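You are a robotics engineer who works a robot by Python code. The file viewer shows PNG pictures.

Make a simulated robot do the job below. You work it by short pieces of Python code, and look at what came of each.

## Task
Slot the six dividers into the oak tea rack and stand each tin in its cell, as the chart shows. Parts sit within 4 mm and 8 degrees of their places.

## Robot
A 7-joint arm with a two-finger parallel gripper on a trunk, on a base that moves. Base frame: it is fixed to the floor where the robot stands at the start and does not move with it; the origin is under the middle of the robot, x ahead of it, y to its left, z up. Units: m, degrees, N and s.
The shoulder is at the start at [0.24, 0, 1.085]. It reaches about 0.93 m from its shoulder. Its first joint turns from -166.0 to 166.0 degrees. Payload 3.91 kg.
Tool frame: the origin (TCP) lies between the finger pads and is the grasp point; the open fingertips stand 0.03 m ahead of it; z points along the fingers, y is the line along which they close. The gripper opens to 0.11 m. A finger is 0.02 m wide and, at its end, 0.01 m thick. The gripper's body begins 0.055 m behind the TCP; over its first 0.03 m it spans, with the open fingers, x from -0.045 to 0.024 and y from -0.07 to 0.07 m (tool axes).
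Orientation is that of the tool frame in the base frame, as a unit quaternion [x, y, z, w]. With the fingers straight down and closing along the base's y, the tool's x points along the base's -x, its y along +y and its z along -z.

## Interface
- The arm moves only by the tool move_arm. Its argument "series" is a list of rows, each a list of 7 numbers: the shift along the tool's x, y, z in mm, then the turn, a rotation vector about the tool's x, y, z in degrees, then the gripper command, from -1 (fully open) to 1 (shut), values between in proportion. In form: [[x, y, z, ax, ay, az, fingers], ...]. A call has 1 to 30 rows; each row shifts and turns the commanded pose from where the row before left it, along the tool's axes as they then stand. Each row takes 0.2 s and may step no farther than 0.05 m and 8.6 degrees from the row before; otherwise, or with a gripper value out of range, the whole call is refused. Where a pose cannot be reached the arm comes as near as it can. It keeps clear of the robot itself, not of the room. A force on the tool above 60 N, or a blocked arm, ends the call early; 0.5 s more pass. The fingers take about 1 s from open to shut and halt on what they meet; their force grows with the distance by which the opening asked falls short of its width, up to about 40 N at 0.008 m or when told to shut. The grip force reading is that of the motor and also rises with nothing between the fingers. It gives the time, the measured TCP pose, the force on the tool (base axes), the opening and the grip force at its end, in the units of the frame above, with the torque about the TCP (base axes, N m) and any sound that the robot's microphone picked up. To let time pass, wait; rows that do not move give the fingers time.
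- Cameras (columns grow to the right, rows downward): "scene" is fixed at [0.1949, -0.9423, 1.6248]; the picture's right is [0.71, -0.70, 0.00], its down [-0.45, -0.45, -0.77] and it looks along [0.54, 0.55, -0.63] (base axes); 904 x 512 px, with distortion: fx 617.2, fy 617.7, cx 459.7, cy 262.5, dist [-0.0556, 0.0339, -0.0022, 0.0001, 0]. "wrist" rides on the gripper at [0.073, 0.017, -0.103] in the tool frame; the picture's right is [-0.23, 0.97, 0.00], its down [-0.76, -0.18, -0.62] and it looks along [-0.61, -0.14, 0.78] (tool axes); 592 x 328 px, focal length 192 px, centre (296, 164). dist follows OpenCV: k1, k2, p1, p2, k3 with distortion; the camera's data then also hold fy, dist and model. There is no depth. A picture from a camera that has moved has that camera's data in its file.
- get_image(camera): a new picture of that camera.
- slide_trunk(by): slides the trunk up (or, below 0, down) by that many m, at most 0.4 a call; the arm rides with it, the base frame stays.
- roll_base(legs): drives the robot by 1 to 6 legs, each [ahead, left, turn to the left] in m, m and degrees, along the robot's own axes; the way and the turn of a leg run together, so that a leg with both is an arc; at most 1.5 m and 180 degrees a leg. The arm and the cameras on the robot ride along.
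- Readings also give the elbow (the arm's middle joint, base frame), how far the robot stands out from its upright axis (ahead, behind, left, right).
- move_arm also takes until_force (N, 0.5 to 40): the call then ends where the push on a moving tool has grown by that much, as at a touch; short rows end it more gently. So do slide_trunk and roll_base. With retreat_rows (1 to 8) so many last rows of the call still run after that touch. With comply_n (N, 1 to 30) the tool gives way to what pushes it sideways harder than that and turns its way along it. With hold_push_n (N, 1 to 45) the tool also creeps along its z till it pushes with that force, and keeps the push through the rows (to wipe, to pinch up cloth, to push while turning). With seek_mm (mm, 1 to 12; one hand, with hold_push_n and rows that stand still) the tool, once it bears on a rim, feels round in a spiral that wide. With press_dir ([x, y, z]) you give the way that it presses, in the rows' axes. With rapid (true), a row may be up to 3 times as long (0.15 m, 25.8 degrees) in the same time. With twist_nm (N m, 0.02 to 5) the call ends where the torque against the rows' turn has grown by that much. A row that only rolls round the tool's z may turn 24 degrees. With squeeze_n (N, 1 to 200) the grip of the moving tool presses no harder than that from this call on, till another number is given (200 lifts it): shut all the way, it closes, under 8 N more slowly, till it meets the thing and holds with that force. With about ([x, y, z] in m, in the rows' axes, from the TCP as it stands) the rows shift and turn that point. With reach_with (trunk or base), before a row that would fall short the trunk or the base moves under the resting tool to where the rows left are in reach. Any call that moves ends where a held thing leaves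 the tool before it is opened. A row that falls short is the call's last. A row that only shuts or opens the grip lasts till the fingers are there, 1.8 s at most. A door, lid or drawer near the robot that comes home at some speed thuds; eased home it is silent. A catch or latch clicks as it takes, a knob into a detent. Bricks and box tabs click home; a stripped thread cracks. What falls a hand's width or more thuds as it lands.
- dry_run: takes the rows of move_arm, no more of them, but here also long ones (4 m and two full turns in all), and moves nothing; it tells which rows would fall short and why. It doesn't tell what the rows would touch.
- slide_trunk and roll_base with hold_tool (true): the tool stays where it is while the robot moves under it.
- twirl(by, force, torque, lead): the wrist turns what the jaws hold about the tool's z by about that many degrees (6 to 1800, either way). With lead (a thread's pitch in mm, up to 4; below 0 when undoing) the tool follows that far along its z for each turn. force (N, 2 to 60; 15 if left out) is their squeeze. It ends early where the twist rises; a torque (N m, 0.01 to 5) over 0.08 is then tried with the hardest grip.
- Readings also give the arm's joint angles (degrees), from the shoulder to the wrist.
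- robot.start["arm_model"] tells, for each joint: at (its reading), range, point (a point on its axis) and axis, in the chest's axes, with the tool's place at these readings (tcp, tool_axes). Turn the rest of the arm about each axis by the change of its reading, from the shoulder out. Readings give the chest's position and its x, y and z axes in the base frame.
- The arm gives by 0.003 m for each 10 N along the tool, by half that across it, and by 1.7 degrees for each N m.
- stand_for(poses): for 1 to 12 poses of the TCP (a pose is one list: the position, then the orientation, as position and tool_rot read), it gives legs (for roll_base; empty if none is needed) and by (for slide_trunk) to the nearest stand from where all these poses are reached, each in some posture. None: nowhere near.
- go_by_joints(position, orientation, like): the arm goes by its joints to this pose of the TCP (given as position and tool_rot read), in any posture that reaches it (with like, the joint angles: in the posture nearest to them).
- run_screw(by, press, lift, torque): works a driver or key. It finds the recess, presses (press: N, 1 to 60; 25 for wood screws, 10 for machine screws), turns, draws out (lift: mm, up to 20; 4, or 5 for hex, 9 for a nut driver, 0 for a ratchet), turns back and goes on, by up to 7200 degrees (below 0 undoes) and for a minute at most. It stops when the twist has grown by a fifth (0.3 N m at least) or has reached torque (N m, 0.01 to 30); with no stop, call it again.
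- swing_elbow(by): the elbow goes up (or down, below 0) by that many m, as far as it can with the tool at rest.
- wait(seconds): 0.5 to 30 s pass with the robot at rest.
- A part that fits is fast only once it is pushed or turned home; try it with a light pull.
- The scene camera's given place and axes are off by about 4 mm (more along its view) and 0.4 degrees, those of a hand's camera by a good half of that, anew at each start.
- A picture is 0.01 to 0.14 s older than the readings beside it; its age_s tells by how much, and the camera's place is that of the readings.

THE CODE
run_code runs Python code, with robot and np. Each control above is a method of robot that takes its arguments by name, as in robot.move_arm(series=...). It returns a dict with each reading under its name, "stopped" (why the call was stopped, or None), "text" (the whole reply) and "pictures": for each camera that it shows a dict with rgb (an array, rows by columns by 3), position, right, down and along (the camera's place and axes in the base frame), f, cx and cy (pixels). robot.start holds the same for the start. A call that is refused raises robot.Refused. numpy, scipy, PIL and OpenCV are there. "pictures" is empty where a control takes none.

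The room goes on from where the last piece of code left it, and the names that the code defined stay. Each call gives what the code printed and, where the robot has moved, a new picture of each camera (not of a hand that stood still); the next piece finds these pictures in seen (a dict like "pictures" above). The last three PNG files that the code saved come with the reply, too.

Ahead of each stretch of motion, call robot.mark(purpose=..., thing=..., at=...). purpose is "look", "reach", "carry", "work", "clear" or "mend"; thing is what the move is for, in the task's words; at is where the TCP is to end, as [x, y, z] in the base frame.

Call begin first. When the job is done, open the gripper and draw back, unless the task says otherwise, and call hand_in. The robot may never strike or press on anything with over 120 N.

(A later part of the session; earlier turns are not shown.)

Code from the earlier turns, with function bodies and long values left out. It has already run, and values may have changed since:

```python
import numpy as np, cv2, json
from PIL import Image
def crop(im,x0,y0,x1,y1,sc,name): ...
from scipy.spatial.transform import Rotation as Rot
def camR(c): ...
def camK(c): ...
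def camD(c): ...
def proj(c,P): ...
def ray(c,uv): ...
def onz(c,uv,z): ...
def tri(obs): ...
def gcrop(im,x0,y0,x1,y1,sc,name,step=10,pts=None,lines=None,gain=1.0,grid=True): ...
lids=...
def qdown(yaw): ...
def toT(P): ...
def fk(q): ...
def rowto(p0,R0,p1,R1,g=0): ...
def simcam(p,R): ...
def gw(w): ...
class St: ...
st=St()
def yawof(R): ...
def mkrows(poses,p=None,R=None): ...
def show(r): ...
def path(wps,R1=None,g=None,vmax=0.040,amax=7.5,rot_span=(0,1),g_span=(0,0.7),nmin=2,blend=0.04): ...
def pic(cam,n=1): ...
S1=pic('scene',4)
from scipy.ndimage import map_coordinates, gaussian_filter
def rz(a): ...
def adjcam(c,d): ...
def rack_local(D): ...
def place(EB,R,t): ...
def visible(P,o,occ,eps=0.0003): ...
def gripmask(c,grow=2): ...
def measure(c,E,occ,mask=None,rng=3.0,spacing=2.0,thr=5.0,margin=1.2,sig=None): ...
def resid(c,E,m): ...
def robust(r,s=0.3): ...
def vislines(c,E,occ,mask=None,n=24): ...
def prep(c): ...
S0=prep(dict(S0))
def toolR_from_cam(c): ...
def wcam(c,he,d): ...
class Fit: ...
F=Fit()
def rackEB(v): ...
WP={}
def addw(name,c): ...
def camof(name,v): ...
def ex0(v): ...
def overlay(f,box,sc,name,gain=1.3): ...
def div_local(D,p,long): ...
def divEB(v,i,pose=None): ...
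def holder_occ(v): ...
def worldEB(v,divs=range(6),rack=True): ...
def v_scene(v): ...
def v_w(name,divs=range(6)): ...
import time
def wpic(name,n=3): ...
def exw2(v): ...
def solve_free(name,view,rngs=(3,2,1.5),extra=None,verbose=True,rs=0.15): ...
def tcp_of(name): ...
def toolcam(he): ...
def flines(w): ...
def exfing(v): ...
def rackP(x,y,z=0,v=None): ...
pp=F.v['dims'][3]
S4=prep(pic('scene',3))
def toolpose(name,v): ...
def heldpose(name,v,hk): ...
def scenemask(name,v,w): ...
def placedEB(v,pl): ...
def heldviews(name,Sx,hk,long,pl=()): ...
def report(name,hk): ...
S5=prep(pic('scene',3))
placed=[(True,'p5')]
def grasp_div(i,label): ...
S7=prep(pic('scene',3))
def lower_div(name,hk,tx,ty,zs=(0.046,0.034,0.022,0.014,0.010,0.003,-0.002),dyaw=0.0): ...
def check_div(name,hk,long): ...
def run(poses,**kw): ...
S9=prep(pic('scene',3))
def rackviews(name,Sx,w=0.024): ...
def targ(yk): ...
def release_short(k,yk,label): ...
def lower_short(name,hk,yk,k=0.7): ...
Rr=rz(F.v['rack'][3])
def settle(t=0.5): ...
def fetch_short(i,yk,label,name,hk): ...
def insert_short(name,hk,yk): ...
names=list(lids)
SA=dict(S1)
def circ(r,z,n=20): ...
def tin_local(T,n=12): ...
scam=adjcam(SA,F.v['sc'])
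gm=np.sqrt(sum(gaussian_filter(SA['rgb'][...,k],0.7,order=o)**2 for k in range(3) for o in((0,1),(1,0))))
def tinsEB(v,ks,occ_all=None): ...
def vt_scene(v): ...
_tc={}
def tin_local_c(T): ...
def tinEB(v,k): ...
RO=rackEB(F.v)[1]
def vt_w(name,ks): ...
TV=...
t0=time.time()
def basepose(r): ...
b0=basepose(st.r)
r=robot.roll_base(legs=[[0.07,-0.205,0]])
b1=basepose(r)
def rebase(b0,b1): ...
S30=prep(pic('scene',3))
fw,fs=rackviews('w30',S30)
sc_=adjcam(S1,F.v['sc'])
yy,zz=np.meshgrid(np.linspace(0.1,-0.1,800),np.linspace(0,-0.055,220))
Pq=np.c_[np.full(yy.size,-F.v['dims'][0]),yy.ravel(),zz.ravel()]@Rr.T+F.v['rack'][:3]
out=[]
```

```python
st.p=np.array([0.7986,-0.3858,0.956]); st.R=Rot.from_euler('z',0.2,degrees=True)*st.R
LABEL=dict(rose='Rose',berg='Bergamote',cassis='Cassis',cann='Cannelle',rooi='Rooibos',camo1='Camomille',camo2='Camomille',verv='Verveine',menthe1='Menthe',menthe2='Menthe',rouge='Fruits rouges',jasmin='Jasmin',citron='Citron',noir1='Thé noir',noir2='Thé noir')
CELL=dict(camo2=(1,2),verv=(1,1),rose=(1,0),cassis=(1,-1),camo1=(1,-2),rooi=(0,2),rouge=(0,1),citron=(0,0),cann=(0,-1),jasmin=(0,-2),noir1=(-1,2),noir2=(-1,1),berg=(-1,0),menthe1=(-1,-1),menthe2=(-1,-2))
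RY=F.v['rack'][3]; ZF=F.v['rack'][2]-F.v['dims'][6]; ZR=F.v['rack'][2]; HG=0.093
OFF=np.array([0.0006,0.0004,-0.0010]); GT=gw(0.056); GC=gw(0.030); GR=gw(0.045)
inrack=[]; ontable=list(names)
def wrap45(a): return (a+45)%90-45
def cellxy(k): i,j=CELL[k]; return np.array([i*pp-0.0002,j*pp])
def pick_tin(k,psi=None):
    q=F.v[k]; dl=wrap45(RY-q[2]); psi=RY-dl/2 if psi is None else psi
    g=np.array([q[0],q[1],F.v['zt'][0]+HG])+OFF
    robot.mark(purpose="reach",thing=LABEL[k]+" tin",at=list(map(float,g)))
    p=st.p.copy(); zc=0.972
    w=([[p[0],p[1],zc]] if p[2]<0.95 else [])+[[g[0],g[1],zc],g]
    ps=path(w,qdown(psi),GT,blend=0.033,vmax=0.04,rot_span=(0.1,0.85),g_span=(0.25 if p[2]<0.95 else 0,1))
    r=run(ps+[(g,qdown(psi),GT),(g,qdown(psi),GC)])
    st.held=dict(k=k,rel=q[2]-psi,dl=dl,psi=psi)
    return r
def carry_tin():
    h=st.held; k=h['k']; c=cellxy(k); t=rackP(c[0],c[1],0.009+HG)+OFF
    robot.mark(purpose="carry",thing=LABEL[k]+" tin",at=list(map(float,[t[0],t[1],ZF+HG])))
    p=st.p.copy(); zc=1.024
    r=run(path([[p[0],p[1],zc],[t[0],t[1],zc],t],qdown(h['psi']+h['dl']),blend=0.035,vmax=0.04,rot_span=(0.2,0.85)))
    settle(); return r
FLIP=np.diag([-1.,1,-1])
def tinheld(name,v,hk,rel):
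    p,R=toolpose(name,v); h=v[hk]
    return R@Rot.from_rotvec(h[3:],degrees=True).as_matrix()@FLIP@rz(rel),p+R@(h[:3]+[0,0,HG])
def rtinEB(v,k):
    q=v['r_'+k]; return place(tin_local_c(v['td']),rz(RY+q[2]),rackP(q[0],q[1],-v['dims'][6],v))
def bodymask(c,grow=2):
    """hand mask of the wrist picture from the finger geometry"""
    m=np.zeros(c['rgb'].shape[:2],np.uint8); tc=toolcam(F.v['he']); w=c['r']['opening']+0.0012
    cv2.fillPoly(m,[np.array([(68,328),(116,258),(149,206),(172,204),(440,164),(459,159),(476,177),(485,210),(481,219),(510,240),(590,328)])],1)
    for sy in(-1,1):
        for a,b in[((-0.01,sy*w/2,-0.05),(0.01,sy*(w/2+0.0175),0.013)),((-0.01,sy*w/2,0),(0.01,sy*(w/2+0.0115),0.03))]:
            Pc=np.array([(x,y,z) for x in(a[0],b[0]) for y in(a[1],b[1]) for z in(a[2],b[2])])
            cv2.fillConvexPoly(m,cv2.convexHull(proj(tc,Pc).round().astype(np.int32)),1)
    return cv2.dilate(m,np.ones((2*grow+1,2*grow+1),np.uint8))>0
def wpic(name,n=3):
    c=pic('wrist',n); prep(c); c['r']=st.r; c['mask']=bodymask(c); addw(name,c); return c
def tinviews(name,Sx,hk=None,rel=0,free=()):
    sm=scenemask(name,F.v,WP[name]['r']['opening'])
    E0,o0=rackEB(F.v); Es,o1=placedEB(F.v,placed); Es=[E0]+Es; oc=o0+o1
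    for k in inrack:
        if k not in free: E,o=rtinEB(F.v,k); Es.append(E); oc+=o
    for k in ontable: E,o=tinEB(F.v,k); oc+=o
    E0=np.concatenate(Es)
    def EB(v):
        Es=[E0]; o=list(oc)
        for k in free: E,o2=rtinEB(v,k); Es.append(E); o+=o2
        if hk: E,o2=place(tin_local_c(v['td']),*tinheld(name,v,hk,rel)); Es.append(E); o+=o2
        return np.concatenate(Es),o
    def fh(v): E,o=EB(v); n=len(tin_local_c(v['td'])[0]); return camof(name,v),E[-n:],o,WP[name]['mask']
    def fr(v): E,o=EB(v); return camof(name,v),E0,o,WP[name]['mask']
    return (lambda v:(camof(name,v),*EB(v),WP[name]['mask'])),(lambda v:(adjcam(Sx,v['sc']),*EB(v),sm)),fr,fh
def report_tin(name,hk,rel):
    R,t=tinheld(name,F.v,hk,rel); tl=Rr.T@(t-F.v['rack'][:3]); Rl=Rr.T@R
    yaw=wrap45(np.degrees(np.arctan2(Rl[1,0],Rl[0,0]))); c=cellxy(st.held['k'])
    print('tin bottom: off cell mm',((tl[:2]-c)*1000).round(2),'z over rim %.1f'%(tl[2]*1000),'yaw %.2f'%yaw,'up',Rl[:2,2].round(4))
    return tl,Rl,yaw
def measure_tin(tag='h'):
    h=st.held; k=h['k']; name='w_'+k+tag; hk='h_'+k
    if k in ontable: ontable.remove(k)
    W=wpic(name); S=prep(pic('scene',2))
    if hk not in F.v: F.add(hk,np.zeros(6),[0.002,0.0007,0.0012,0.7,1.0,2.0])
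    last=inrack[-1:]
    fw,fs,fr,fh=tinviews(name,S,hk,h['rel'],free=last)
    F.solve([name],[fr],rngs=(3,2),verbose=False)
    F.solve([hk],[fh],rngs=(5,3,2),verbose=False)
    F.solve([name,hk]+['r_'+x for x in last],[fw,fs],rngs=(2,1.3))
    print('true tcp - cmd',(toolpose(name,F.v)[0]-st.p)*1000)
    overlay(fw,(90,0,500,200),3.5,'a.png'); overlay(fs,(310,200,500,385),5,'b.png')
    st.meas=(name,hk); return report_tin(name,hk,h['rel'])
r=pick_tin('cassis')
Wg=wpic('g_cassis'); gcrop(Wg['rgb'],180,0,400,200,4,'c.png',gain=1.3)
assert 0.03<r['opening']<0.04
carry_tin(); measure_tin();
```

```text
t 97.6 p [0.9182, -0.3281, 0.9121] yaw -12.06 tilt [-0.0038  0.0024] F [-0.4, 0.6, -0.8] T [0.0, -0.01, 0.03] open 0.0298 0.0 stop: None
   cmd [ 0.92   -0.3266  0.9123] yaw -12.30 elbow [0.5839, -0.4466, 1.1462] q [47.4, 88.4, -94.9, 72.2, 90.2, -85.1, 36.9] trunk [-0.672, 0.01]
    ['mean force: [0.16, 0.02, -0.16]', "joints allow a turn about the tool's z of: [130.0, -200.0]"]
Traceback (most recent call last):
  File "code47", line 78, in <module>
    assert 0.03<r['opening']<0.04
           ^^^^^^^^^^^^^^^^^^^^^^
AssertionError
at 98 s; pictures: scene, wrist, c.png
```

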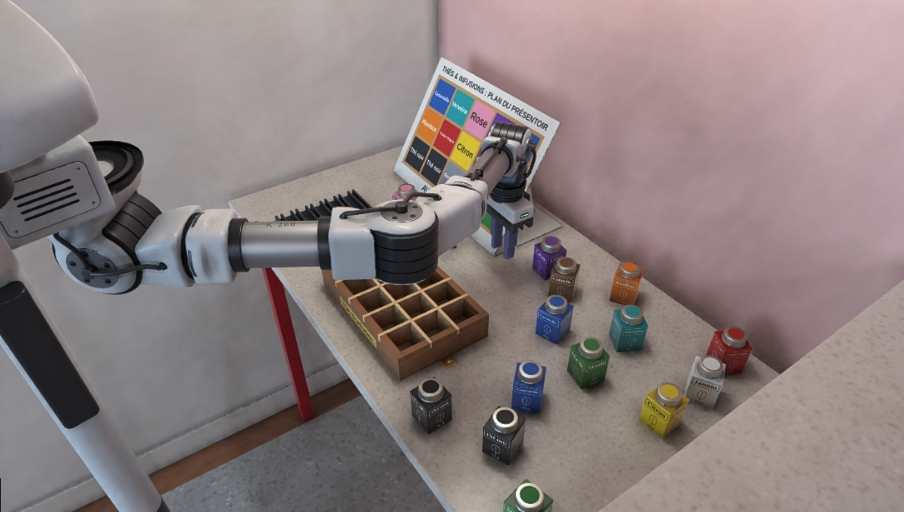

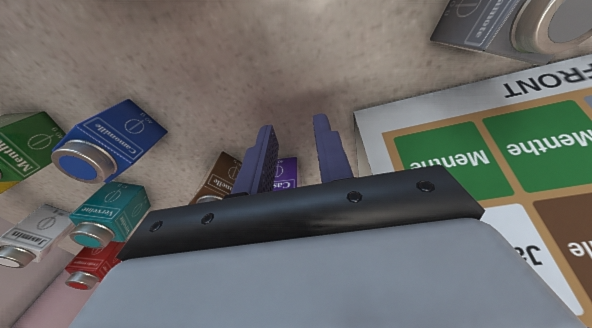

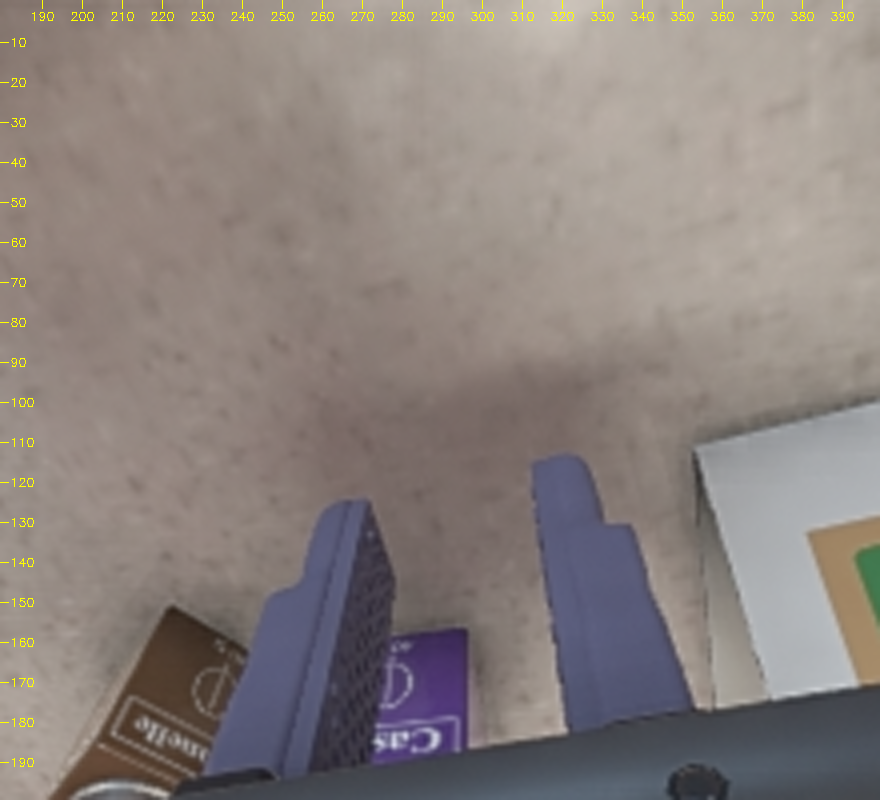

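```python
print(r['text'])
Sn=prep(pic('scene',4)); scam=adjcam(Sn,F.v['sc'])
dif=np.abs(Sn['rgb']-S30['rgb']).max(2)
Image.fromarray((dif*4).clip(0,255).astype(np.uint8)).save('a.png')
gcrop(Sn['rgb'],470,200,650,350,7,'b.png',gain=1.2)
P=onz(scam,[(550.5,241.3)],0.8956)[0]; print(P,F.v['cassis'],toT(P))
```

```text
clock: 97.6
position: [0.9182, -0.3281, 0.9121]
tool_rot: [0.105, 0.994, 0.001, -0.002]
wrist_force: [-0.4, 0.6, -0.8]
mean force: [0.16, 0.02, -0.16]
ft_torque: [0.0, -0.01, 0.03]
opening: 0.0298
finger_force: 0.0
joint angles: [47.4, 88.4, -94.9, 72.2, 90.2, -85.1, 36.9]
elbow: [0.5839, -0.4466, 1.1462]
joints allow a turn about the tool's z of: [130.0, -200.0]
trunk travel left (down, up): [-0.672, 0.01]
robot x, y, heading: [0.0723, -0.2054, -0.2]
stands out: [0.898, 0.34, 0.34, 0.34]
chest position: [0.211, -0.2064, 1.1628]
chest axes: [[1.0, 0.0, 0.0], [0.0, 1.0, 0.0], [0.0, 0.0, 1.0]]
[ 0.9965 -0.3849  0.8956] [  0.9194  -0.327  -14.5988] [[ 1.0483 -0.2051  0.8956]]
at 98 s; pictures: a.png, b.png
```

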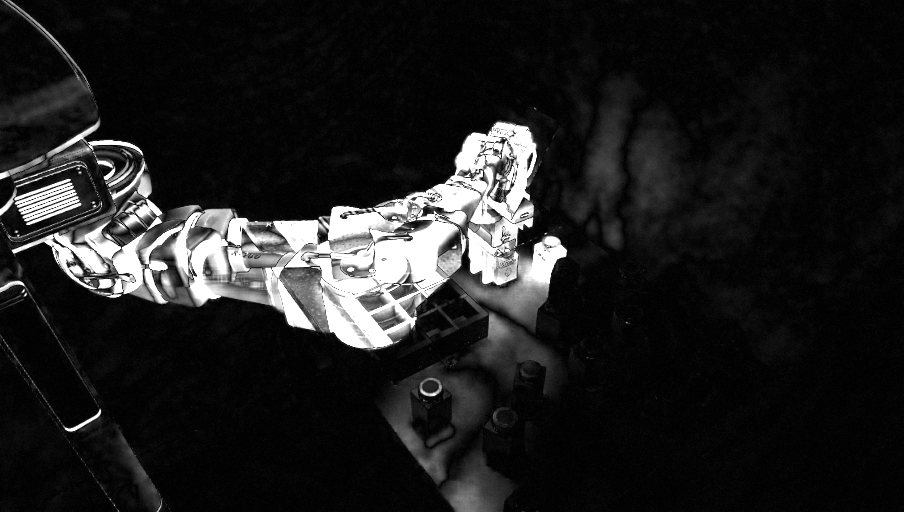

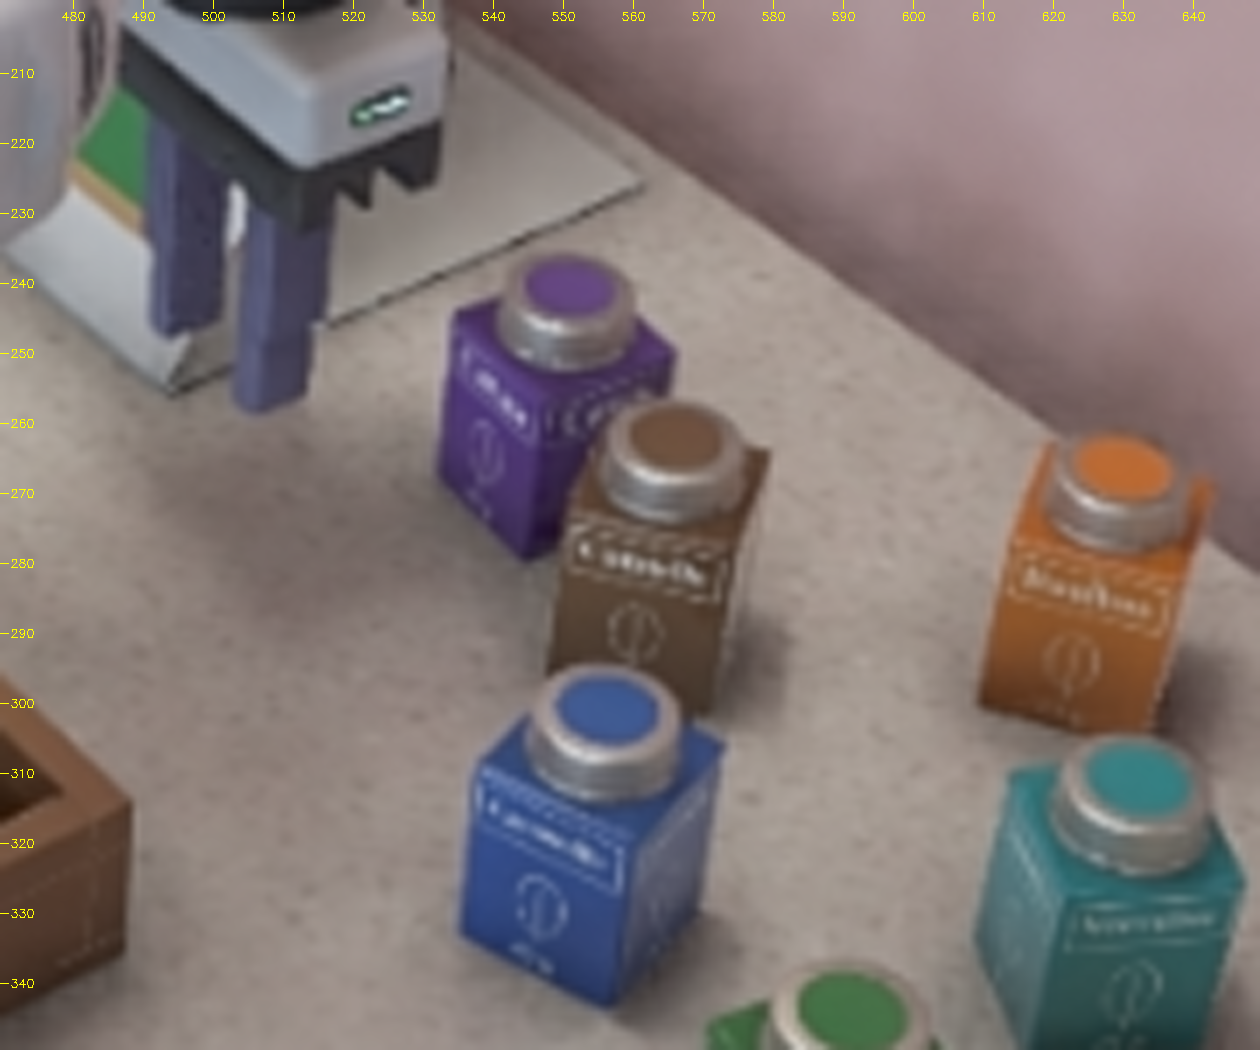

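```python
F.add('cassis',[P[0],P[1],-12],[0.01,0.01,20])
def tablefit(k,name,Sx,rngs=(3,2,1.3),freecam=True):
    sm=scenemask(name,F.v,WP[name]['r']['opening']); oc=list(RO); Es=[]
    for j in ontable:
        if j!=k: E,o=tinEB(F.v,j); oc+=o; Es.append(E)
    for j in inrack: oc+=rtinEB(F.v,j)[1]
    def EB(v): E,o=tinEB(v,k); return E,oc+o
    fw=lambda v:(camof(name,v),*EB(v),WP[name]['mask']); fs=lambda v:(adjcam(Sx,v['sc']),*EB(v),sm)
    return fw,fs
fw,fs=tablefit('cassis','g_cassis',Sn)
F.solve(['cassis'],[fs],rngs=(3,2,1.3)); F.solve(['cassis'],[fs,fw],rngs=(2,1.3))
def hover_tin(k,psi=None):
    q=F.v[k]; dl=wrap45(RY-q[2]); psi=RY-dl/2 if psi is None else psi
    g=np.array([q[0],q[1],F.v['zt'][0]+HG])+OFF
    robot.mark(purpose="reach",thing=LABEL[k]+" tin",at=list(map(float,g)))
    p=st.p.copy(); zc=0.972
    w=([[p[0],p[1],zc]] if p[2]<0.95 else [])+[[g[0],g[1],zc],[g[0],g[1],0.943]]
    ps=path(w,qdown(psi),GT,blend=0.03,vmax=0.04,rot_span=(0.1,0.9),g_span=(0.3,1))
    r=run(ps); st.held=dict(k=k,psi=psi)
    name='v_'+k; W=wpic(name,2); S=prep(pic('scene',2))
    fw,fs=tablefit(k,name,S); old=F.v[k].copy(); F.pr[k]=(old.copy(),np.array([0.005,0.005,3]))
    F.solve([name],[fw],rngs=(4,3,2),verbose=False)
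    F.solve([k,name],[fw,fs],rngs=(1.5,),verbose=False)
    c,E,o,m=fw(F.v); rr=resid(c,E,F.ms[0]); ok=len(rr)>120 and np.median(np.abs(rr))<0.35
    q=F.v[k]; tp,Rt=toolpose(name,F.v); e=np.array([q[0],q[1],F.v['zt'][0]+HG])-tp
    print(k,'moved mm/deg',((q-old)*[1000,1000,1]).round(1),'n',len(rr),'med %.2f'%np.median(np.abs(rr)),'to go mm',(e*1000).round(1),'tcp-cmd',((tp-st.p)*1000).round(1))
    overlay(fw,(180,0,400,200),4,'c.png')
    st.held.update(e=e,rel=q[2]-yawof(Rot.from_matrix(Rt)),dl=wrap45(RY-q[2]))
    return ok and np.linalg.norm(e[:2])<0.006
def grip_tin():
    e=st.held['e']; g=st.p+e*[0.85,0.85,1]; p=st.p.copy()
    g[2]=0.5*(g[2]+F.v['zt'][0]+HG+OFF[2])
    r=run([(np.r_[g[:2],p[2]-0.008],st.R,GT),(np.r_[g[:2],g[2]+0.008],st.R,GT),(g,st.R,GT),(g,st.R,GC)])
    return 0.032<r['opening']<0.04 and r['finger_force']>8
robot.mark(purpose="mend",thing="Cassis tin missed",at=list(map(float,st.p+[0,0,0.05])))
print(hover_tin('berg'))
```

```text
cassis [  0.9985  -0.3842 -16.3991] +- [0.0003 0.0003 0.4731]
  n 60 med|r| 0.112;
cassis [  0.9992  -0.3834 -17.3046] +- [0.0002 0.0002 0.3987]
  n 63 med|r| 0.267;  n 33 med|r| 0.153;
t 99.6 p [0.9121, -0.1672, 0.9432] yaw -25.07 tilt [-0.0069  0.0056] F [0.3, 0.3, -0.4] T [0.02, 0.0, -0.01] open 0.0559 0.0 stop: None
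   cmd [ 0.9149 -0.1678  0.943 ] yaw -25.18 elbow [0.6235, -0.386, 1.1678] q [35.5, 90.0, -93.0, 77.9, 91.0, -87.2, 67.5] trunk [-0.677, 0.005]
    ["joints allow a turn about the tool's z of: [100.0, -240.0]"]
berg moved mm/deg [-0.8  0.6  2.6] n 144 med 0.22 to go mm [  0.6   0.9 -30.3] tcp-cmd [-2.  -0.7  0.6]
True
at 100 s; pictures: scene, wrist, c.png
```

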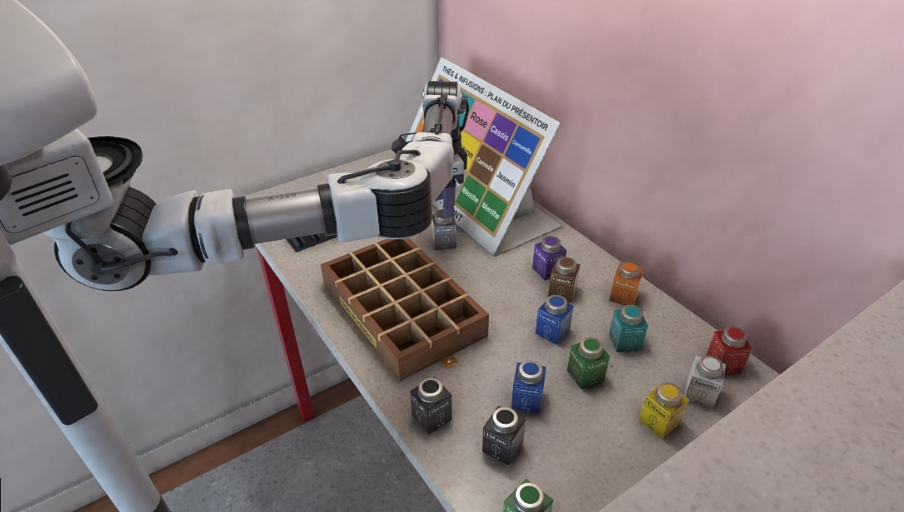

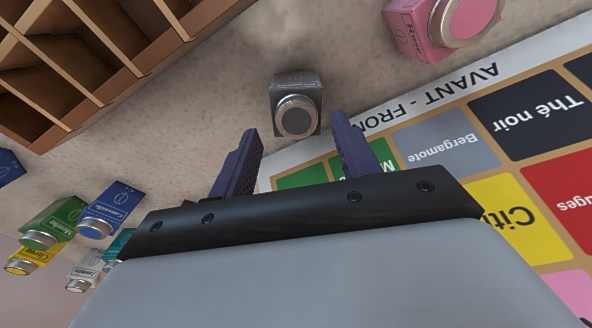

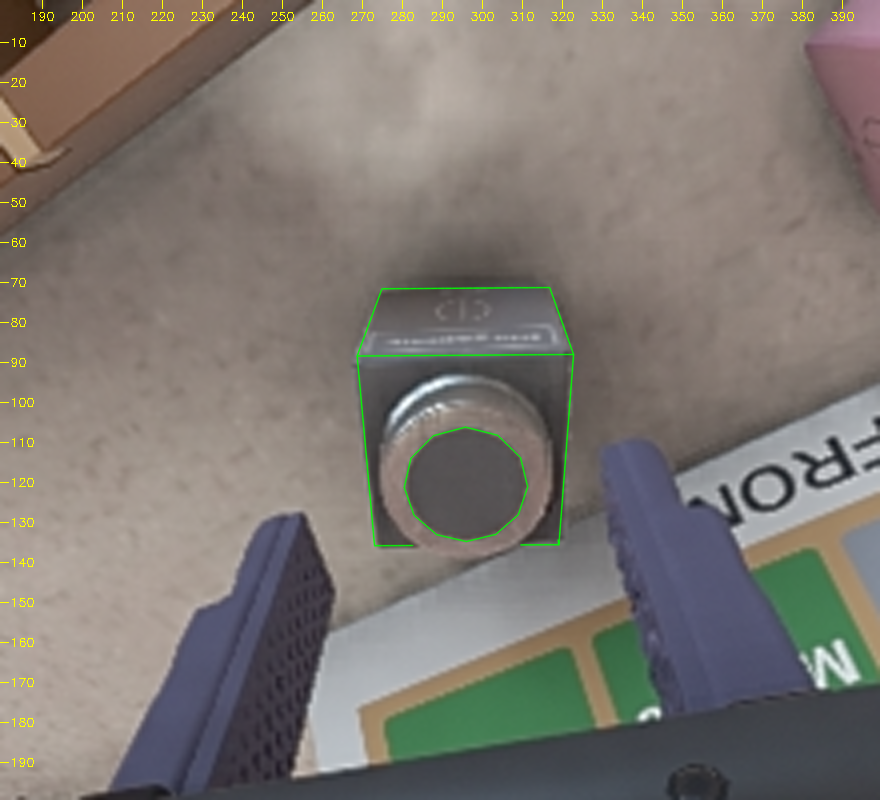

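```python
ok=grip_tin()
Wg=wpic('g_berg',1); gcrop(Wg['rgb'],180,0,400,200,4,'c.png',gain=1.3)
assert ok
carry_tin(); measure_tin();
```

```text
t 102.0 p [0.9138, -0.1686, 0.9131] yaw -25.07 tilt [-0.0074  0.0037] F [0.8, -0.8, 0.1] T [0.01, -0.02, 0.01] open 0.0371 35.9 stop: None
   cmd [ 0.9154 -0.167   0.9125] yaw -25.18 elbow [0.6248, -0.3828, 1.1486] q [35.0, 87.2, -94.2, 76.9, 88.7, -85.4, 67.1] trunk [-0.675, 0.007]
    ["joints allow a turn about the tool's z of: [100.0, -230.0]"]
t 104.8 p [0.6557, -0.2569, 0.979] yaw 2.63 tilt [-0.0021  0.004 ] F [0.1, 0.7, -1.4] T [0.01, 0.02, 0.03] open 0.0371 36.0 stop: None
   cmd [ 0.6578 -0.2537  0.9754] yaw 2.53 elbow [0.4386, -0.5457, 1.1646] q [75.2, 89.2, -86.8, 133.5, 91.9, -92.7, 55.8] trunk [-0.675, 0.007]
    ["joints allow a turn about the tool's z of: [120.0, -220.0]"]
w_bergh [ 0.0004 -0.0004  0.001  -0.0233 -0.0326  0.0383] +- [0.0001 0.0001 0.0001 0.0247 0.0347 0.0141]
h_berg [ 0.001  -0.      0.0005 -0.1561  0.2873 -1.9252] +- [0.0001 0.0002 0.0002 0.1404 0.0945 0.2118]
  n 1414 med|r| 0.147;  n 276 med|r| 0.078;
true tcp - cmd [-2.1241 -2.2321  3.4958]
tin bottom: off cell mm [-2.24 -1.8 ] z over rim 11.0 yaw 1.84 up [ 0.0063 -0.0067]
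at 105 s; pictures: scene, wrist, c.png, a.png, b.png
```

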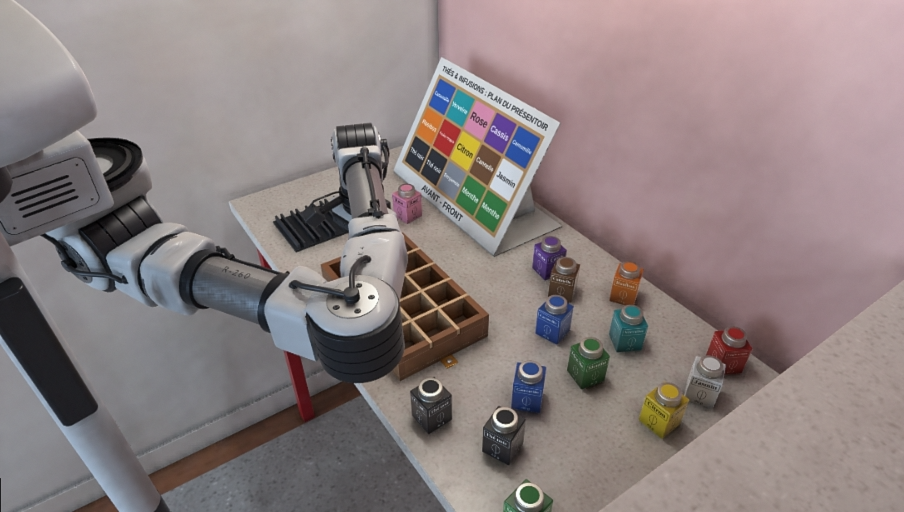

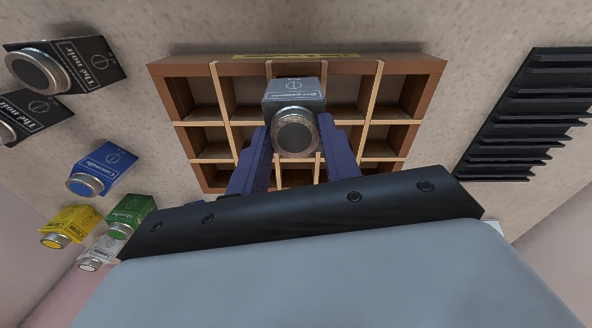

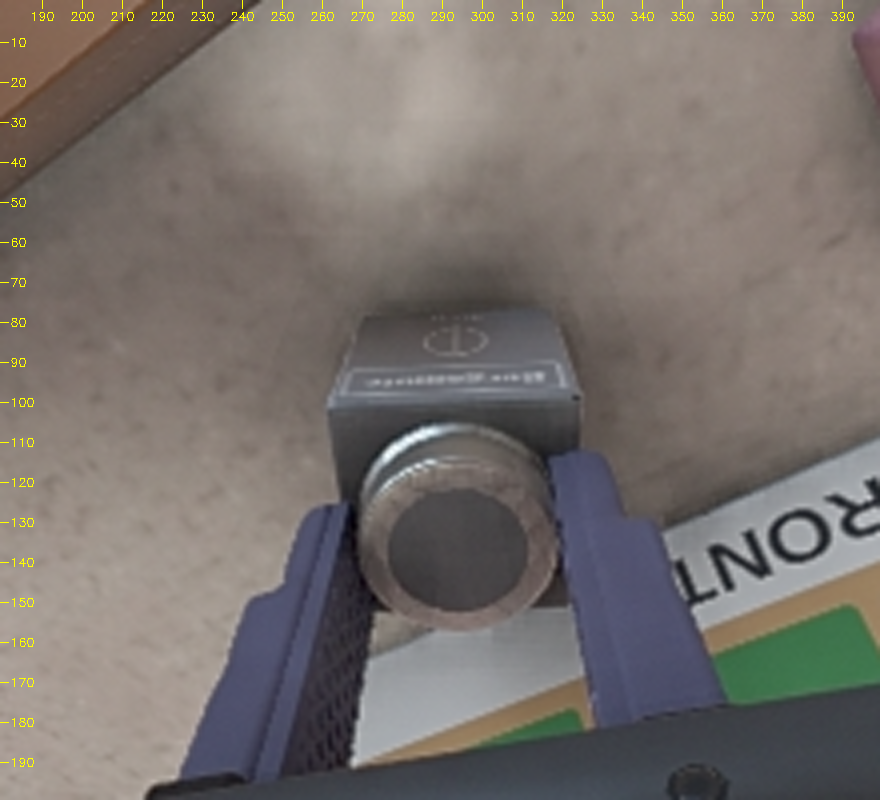

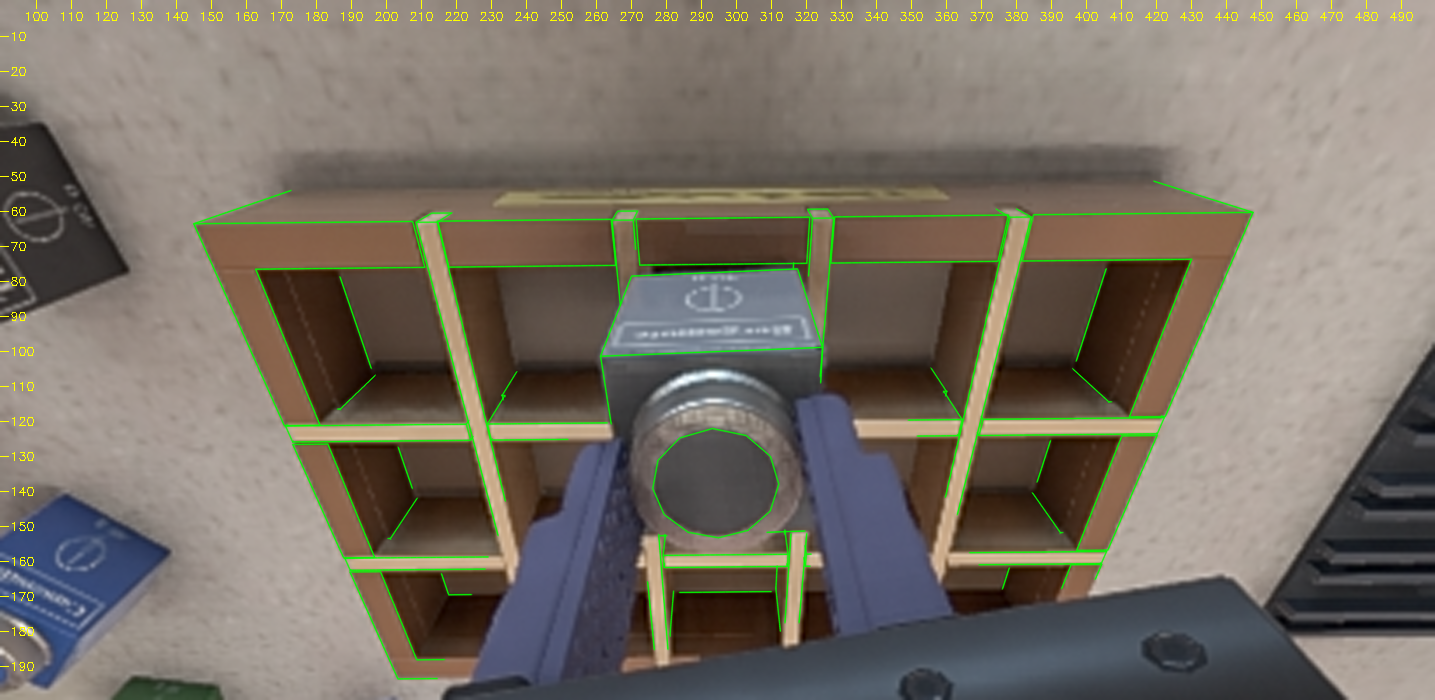

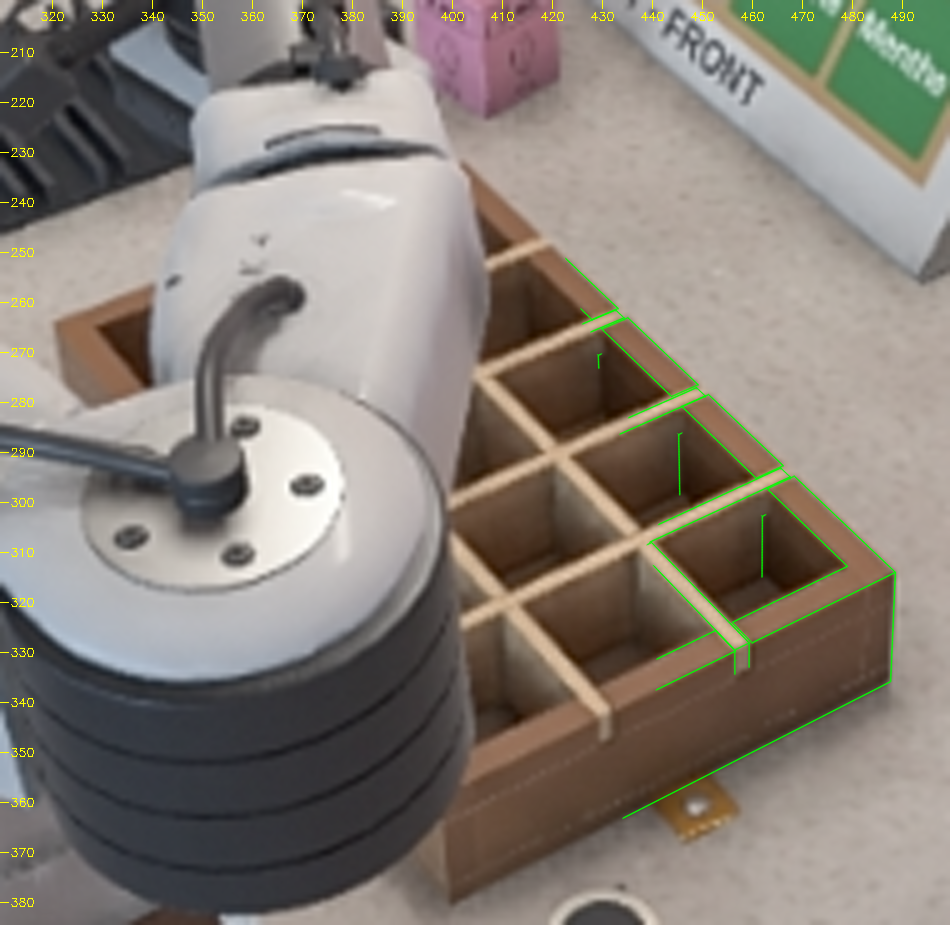

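```python
GR=gw(0.046); GC=gw(0.032)
def place_tin(release=True):
    h=st.held; k=h['k']; tl,Rl,yaw=report_tin(*st.meas,h['rel']); c=cellxy(k); g=st.g
    mid=tl+Rl[:,2]*0.012
    p=st.p+Rr@np.array([c[0]-mid[0],c[1]-mid[1],0])*0.92; z0=tl[2]; R=Rot.from_euler('z',-yaw*0.95,degrees=True)*st.R; zf=-F.v['dims'][6]
    zs=[z0-0.002,min(z0-0.004,0.004),-0.004,-0.02,zf+0.005]
    r=run([(p+[0,0,z-z0],R,g) for z in zs],until_force=5)
    if r['stopped']: return False
    b=p+[0,0,zf-z0]
    r=run([(b+[0,0,0.0015],R,g),(b,R,g),(b,R,g)])
    if release:
        robot.mark(purpose="clear",thing=LABEL[k]+" tin",at=list(map(float,b)))
        run([(b,R,GR)])
        return after_release()
    return True
def after_release():
    k=st.held['k']; c=cellxy(k)
    F.add('r_'+k,[c[0],c[1],0],[0.0012,0.0012,2.0]); inrack.append(k)
    name='w_'+k+'r'; W=wpic(name,2); S=prep(pic('scene',1))
    fw,fs,fr,fh=tinviews(name,S,free=[k])
    F.solve([name],[fr],rngs=(3,2),verbose=False); F.solve([name,'r_'+k],[fw,fs],rngs=(3,2,1.3),verbose=False)
    q=F.v['r_'+k]; print(k,'stands off its cell by mm',((q[:2]-c)*1000).round(1),'deg %.1f'%q[2],'tcp over floor %.1f'%((toolpose(name,F.v)[0][2]-ZF)*1000))
    overlay(fw,(90,0,500,200),3.5,'a.png'); return True
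print(place_tin())
```

```text
tin bottom: off cell mm [-2.24 -1.8 ] z over rim 11.0 yaw 1.84 up [ 0.0063 -0.0067]
t 108.0 p [0.6574, -0.2537, 0.9292] yaw 1.15 tilt [-0.0001  0.008 ] F [0.3, -0.2, 0.4] T [0.01, 0.02, 0.01] open 0.0371 35.2 stop: None
   cmd [ 0.66   -0.2524  0.925 ] yaw 0.78 elbow [0.4412, -0.5431, 1.1356] q [74.8, 85.5, -94.0, 132.8, 84.2, -89.8, 57.0] trunk [-0.682, 0.001]
    ["joints allow a turn about the tool's z of: [120.0, -230.0]"]
t 108.8 p [0.6573, -0.254, 0.9225] yaw 1.03 tilt [-0.0021  0.006 ] F [0.3, 1.3, 3.4] T [-0.05, 0.07, 0.01] open 0.0371 35.1 stop: None
   cmd [ 0.66   -0.2524  0.92  ] yaw 0.78 elbow [0.4392, -0.5423, 1.132] q [74.8, 85.1, -94.8, 132.7, 83.4, -89.6, 57.1] trunk [-0.682, 0.001]
    ["joints allow a turn about the tool's z of: [120.0, -230.0]"]
t 109.6 p [0.6582, -0.2542, 0.9202] yaw 1.03 tilt [-0.002  0.004] F [-0.1, 0.0, 0.6] T [-0.03, -0.05, 0.0] open 0.0461 0.0 stop: None
   cmd [ 0.66   -0.2524  0.92  ] yaw 0.78 elbow [0.4392, -0.5423, 1.132] q [74.7, 85.1, -94.9, 132.7, 83.3, -89.6, 57.1] trunk [-0.682, 0.001]
    ['mean force: [0.47, 0.57, 1.89]', "joints allow a turn about the tool's z of: [120.0, -230.0]"]
berg stands off its cell by mm [0.7 1.4] deg 1.3 tcp over floor 92.8
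True
at 110 s; pictures: scene, wrist, a.png
```

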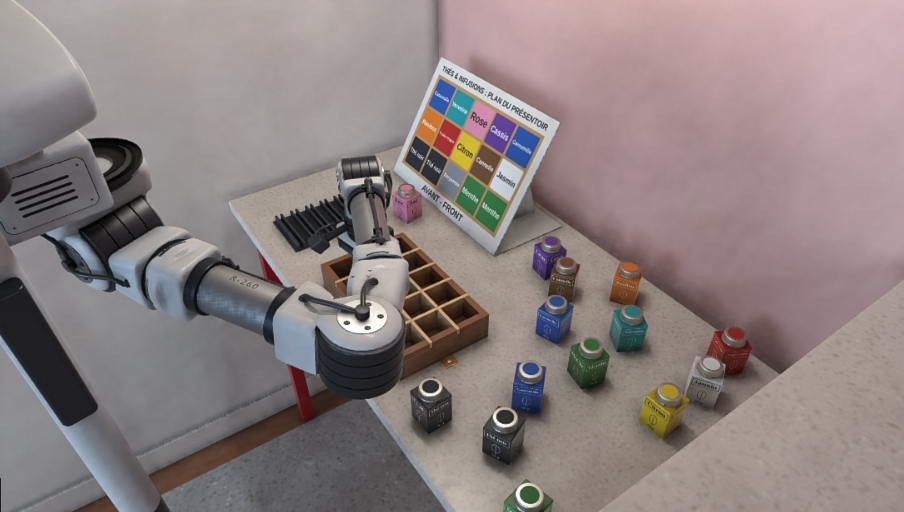

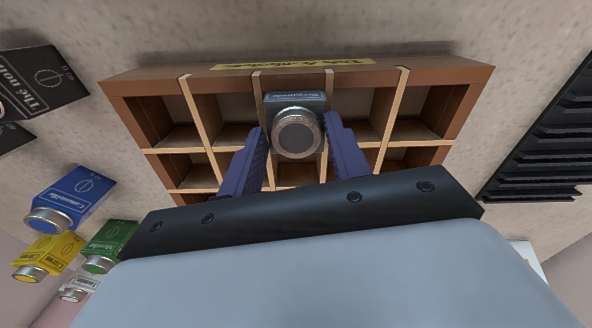

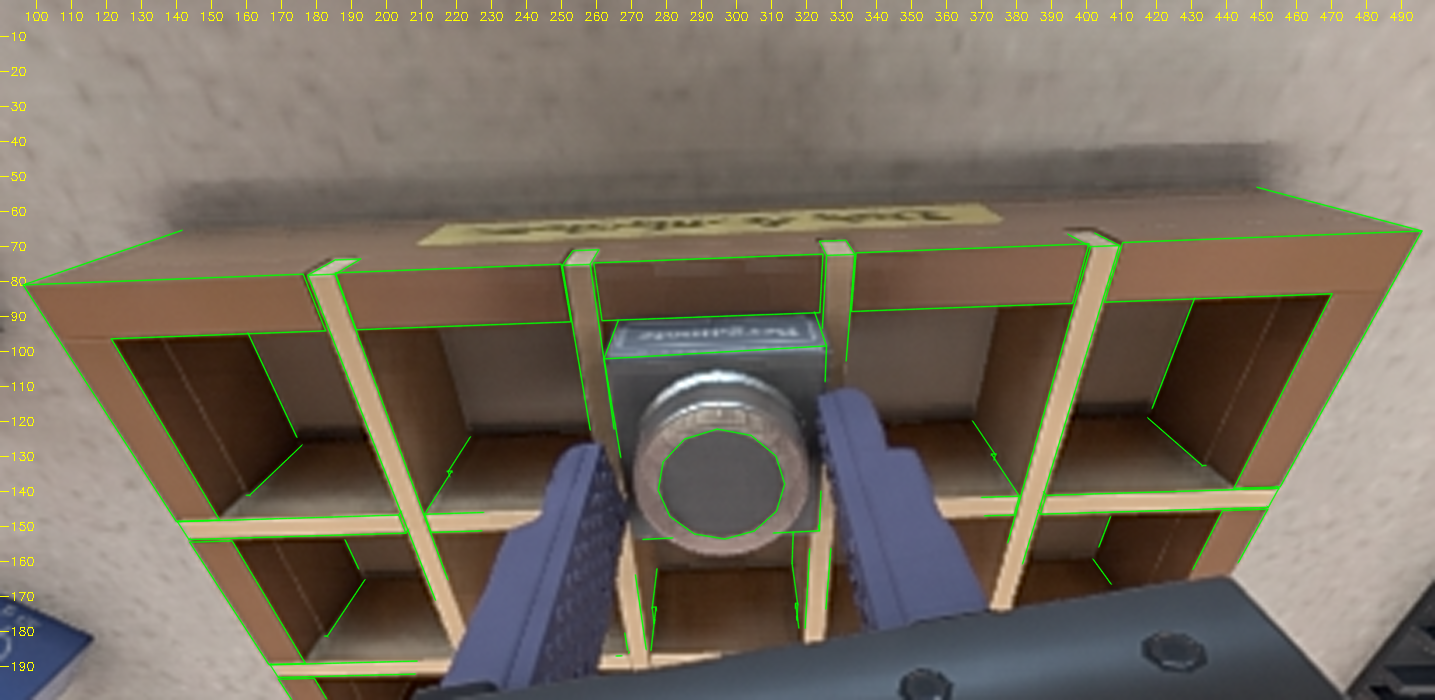

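```python
def fit_ok():
    name,hk=st.meas; tl,Rl,yaw=report_tin(name,hk,st.held['rel'])
    return np.linalg.norm(tl[:2]-cellxy(st.held['k']))<0.007 and abs(yaw)<6 and 0.004<tl[2]<0.016 and np.abs(Rl[:2,2]).max()<0.03 and np.abs(F.v[name][:3]).max()<0.004
def do_tin(k,psi=None):
    if not hover_tin(k,psi): print('STOP at hover'); return False
    if not grip_tin(): print('STOP at grip'); return False
    carry_tin(); measure_tin()
    if not fit_ok(): print('STOP at fit'); return False
    return place_tin()
print(do_tin('rose'))
```

```text
t 112.5 p [0.9221, -0.0365, 0.9435] yaw -3.90 tilt [-0.0059  0.0022] F [0.0, 0.0, 0.2] T [0.01, -0.02, 0.02] open 0.0562 0.0 stop: None
   cmd [ 0.9248 -0.036   0.943 ] yaw -4.04 elbow [0.6638, -0.2836, 1.1446] q [18.6, 87.6, -88.6, 67.8, 87.6, -90.6, 53.1] trunk [-0.674, 0.008]
    ["joints allow a turn about the tool's z of: [120.0, -220.0]"]
rose moved mm/deg [-0.5  0.3 -0.4] n 186 med 0.21 to go mm [  0.8   1.2 -30.7] tcp-cmd [-1.9 -1.3  0.9]
t 114.3 p [0.9232, -0.0368, 0.9137] yaw -3.90 tilt [-0.0041 -0.0019] F [-0.5, 0.6, 0.2] T [-0.02, 0.0, -0.01] open 0.037 23.4 stop: None
   cmd [ 0.9254 -0.035   0.9123] yaw -4.04 elbow [0.6638, -0.287, 1.1344] q [18.5, 87.1, -91.4, 67.9, 88.0, -87.7, 53.2] trunk [-0.674, 0.008]
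    ["joints allow a turn about the tool's z of: [120.0, -220.0]"]
t 117.3 p [0.7669, -0.2746, 0.9753] yaw -15.17 tilt [-0.0022 -0.0017] F [-0.6, 0.3, -0.7] T [0.0, -0.01, -0.01] open 0.037 24.3 stop: None
   cmd [ 0.7669 -0.273   0.9754] yaw -15.59 elbow [0.4954, -0.517, 1.1549] q [64.5, 89.9, -85.6, 111.7, 91.6, -94.3, 62.5] trunk [-0.669, 0.013]
    ["joints allow a turn about the tool's z of: [110.0, -230.0]"]
w_roseh [-0.0012 -0.001   0.0002  0.1318 -0.0163  0.0256] +- [0.0001 0.0001 0.     0.0211 0.0313 0.0087]
h_rose [-0.0002  0.0008  0.001  -0.6491  0.5272 -0.6134] +- [0.0001 0.0001 0.0002 0.0873 0.0874 0.1644]
r_berg [-0.0551  0.0009  1.0507] +- [0.0005 0.0006 1.4736]
  n 1905 med|r| 0.148;  n 152 med|r| 0.074;
true tcp - cmd [-0.4134 -2.873   1.1552]
tin bottom: off cell mm [ 0.81 -1.59] z over rim 8.2 yaw 0.86 up [ 0.0091 -0.0122]
tin bottom: off cell mm [ 0.81 -1.59] z over rim 8.2 yaw 0.86 up [ 0.0091 -0.0122]
tin bottom: off cell mm [ 0.81 -1.59] z over rim 8.2 yaw 0.86 up [ 0.0091 -0.0122]
t 120.4 p [0.7677, -0.2724, 0.9298] yaw -16.21 tilt [0. 0.] F [0.6, -1.6, -0.5] T [-0.03, 0.0, 0.01] open 0.037 23.6 stop: None
   cmd [ 0.7663 -0.2713  0.9278] yaw -16.40 elbow [0.4978, -0.5159, 1.1299] q [64.4, 86.6, -90.3, 112.0, 86.8, -91.1, 63.8] trunk [-0.669, 0.013]
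    ["joints allow a turn about the tool's z of: [110.0, -230.0]"]
t 121.0 p [0.7656, -0.2725, 0.9236] yaw -16.21 tilt [-0.0003 -0.002 ] F [0.6, -0.6, 0.6] T [-0.01, 0.02, 0.01] open 0.037 23.6 stop: None
   cmd [ 0.7663 -0.2713  0.9228] yaw -16.40 elbow [0.4956, -0.5151, 1.1303] q [64.4, 86.6, -91.3, 111.9, 86.5, -90.2, 63.7] trunk [-0.669, 0.013]
    ["joints allow a turn about the tool's z of: [110.0, -230.0]"]
t 121.8 p [0.7656, -0.2727, 0.9235] yaw -16.21 tilt [-0.0003 -0.002 ] F [0.4, 0.0, 0.1] T [0.0, 0.01, 0.06] open 0.0462 0.1 stop: None
   cmd [ 0.7663 -0.2713  0.9228] yaw -16.40 elbow [0.4956, -0.5151, 1.1303] q [64.5, 86.6, -91.3, 112.0, 86.5, -90.2, 63.7] trunk [-0.669, 0.013]
    ['mean force: [0.15, -0.03, 0.33]', "joints allow a turn about the tool's z of: [110.0, -230.0]"]
rose stands off its cell by mm [-0.4  0.7] deg -0.6 tcp over floor 94.9
True
at 122 s; pictures: scene, wrist, c.png, b.png, a.png
```

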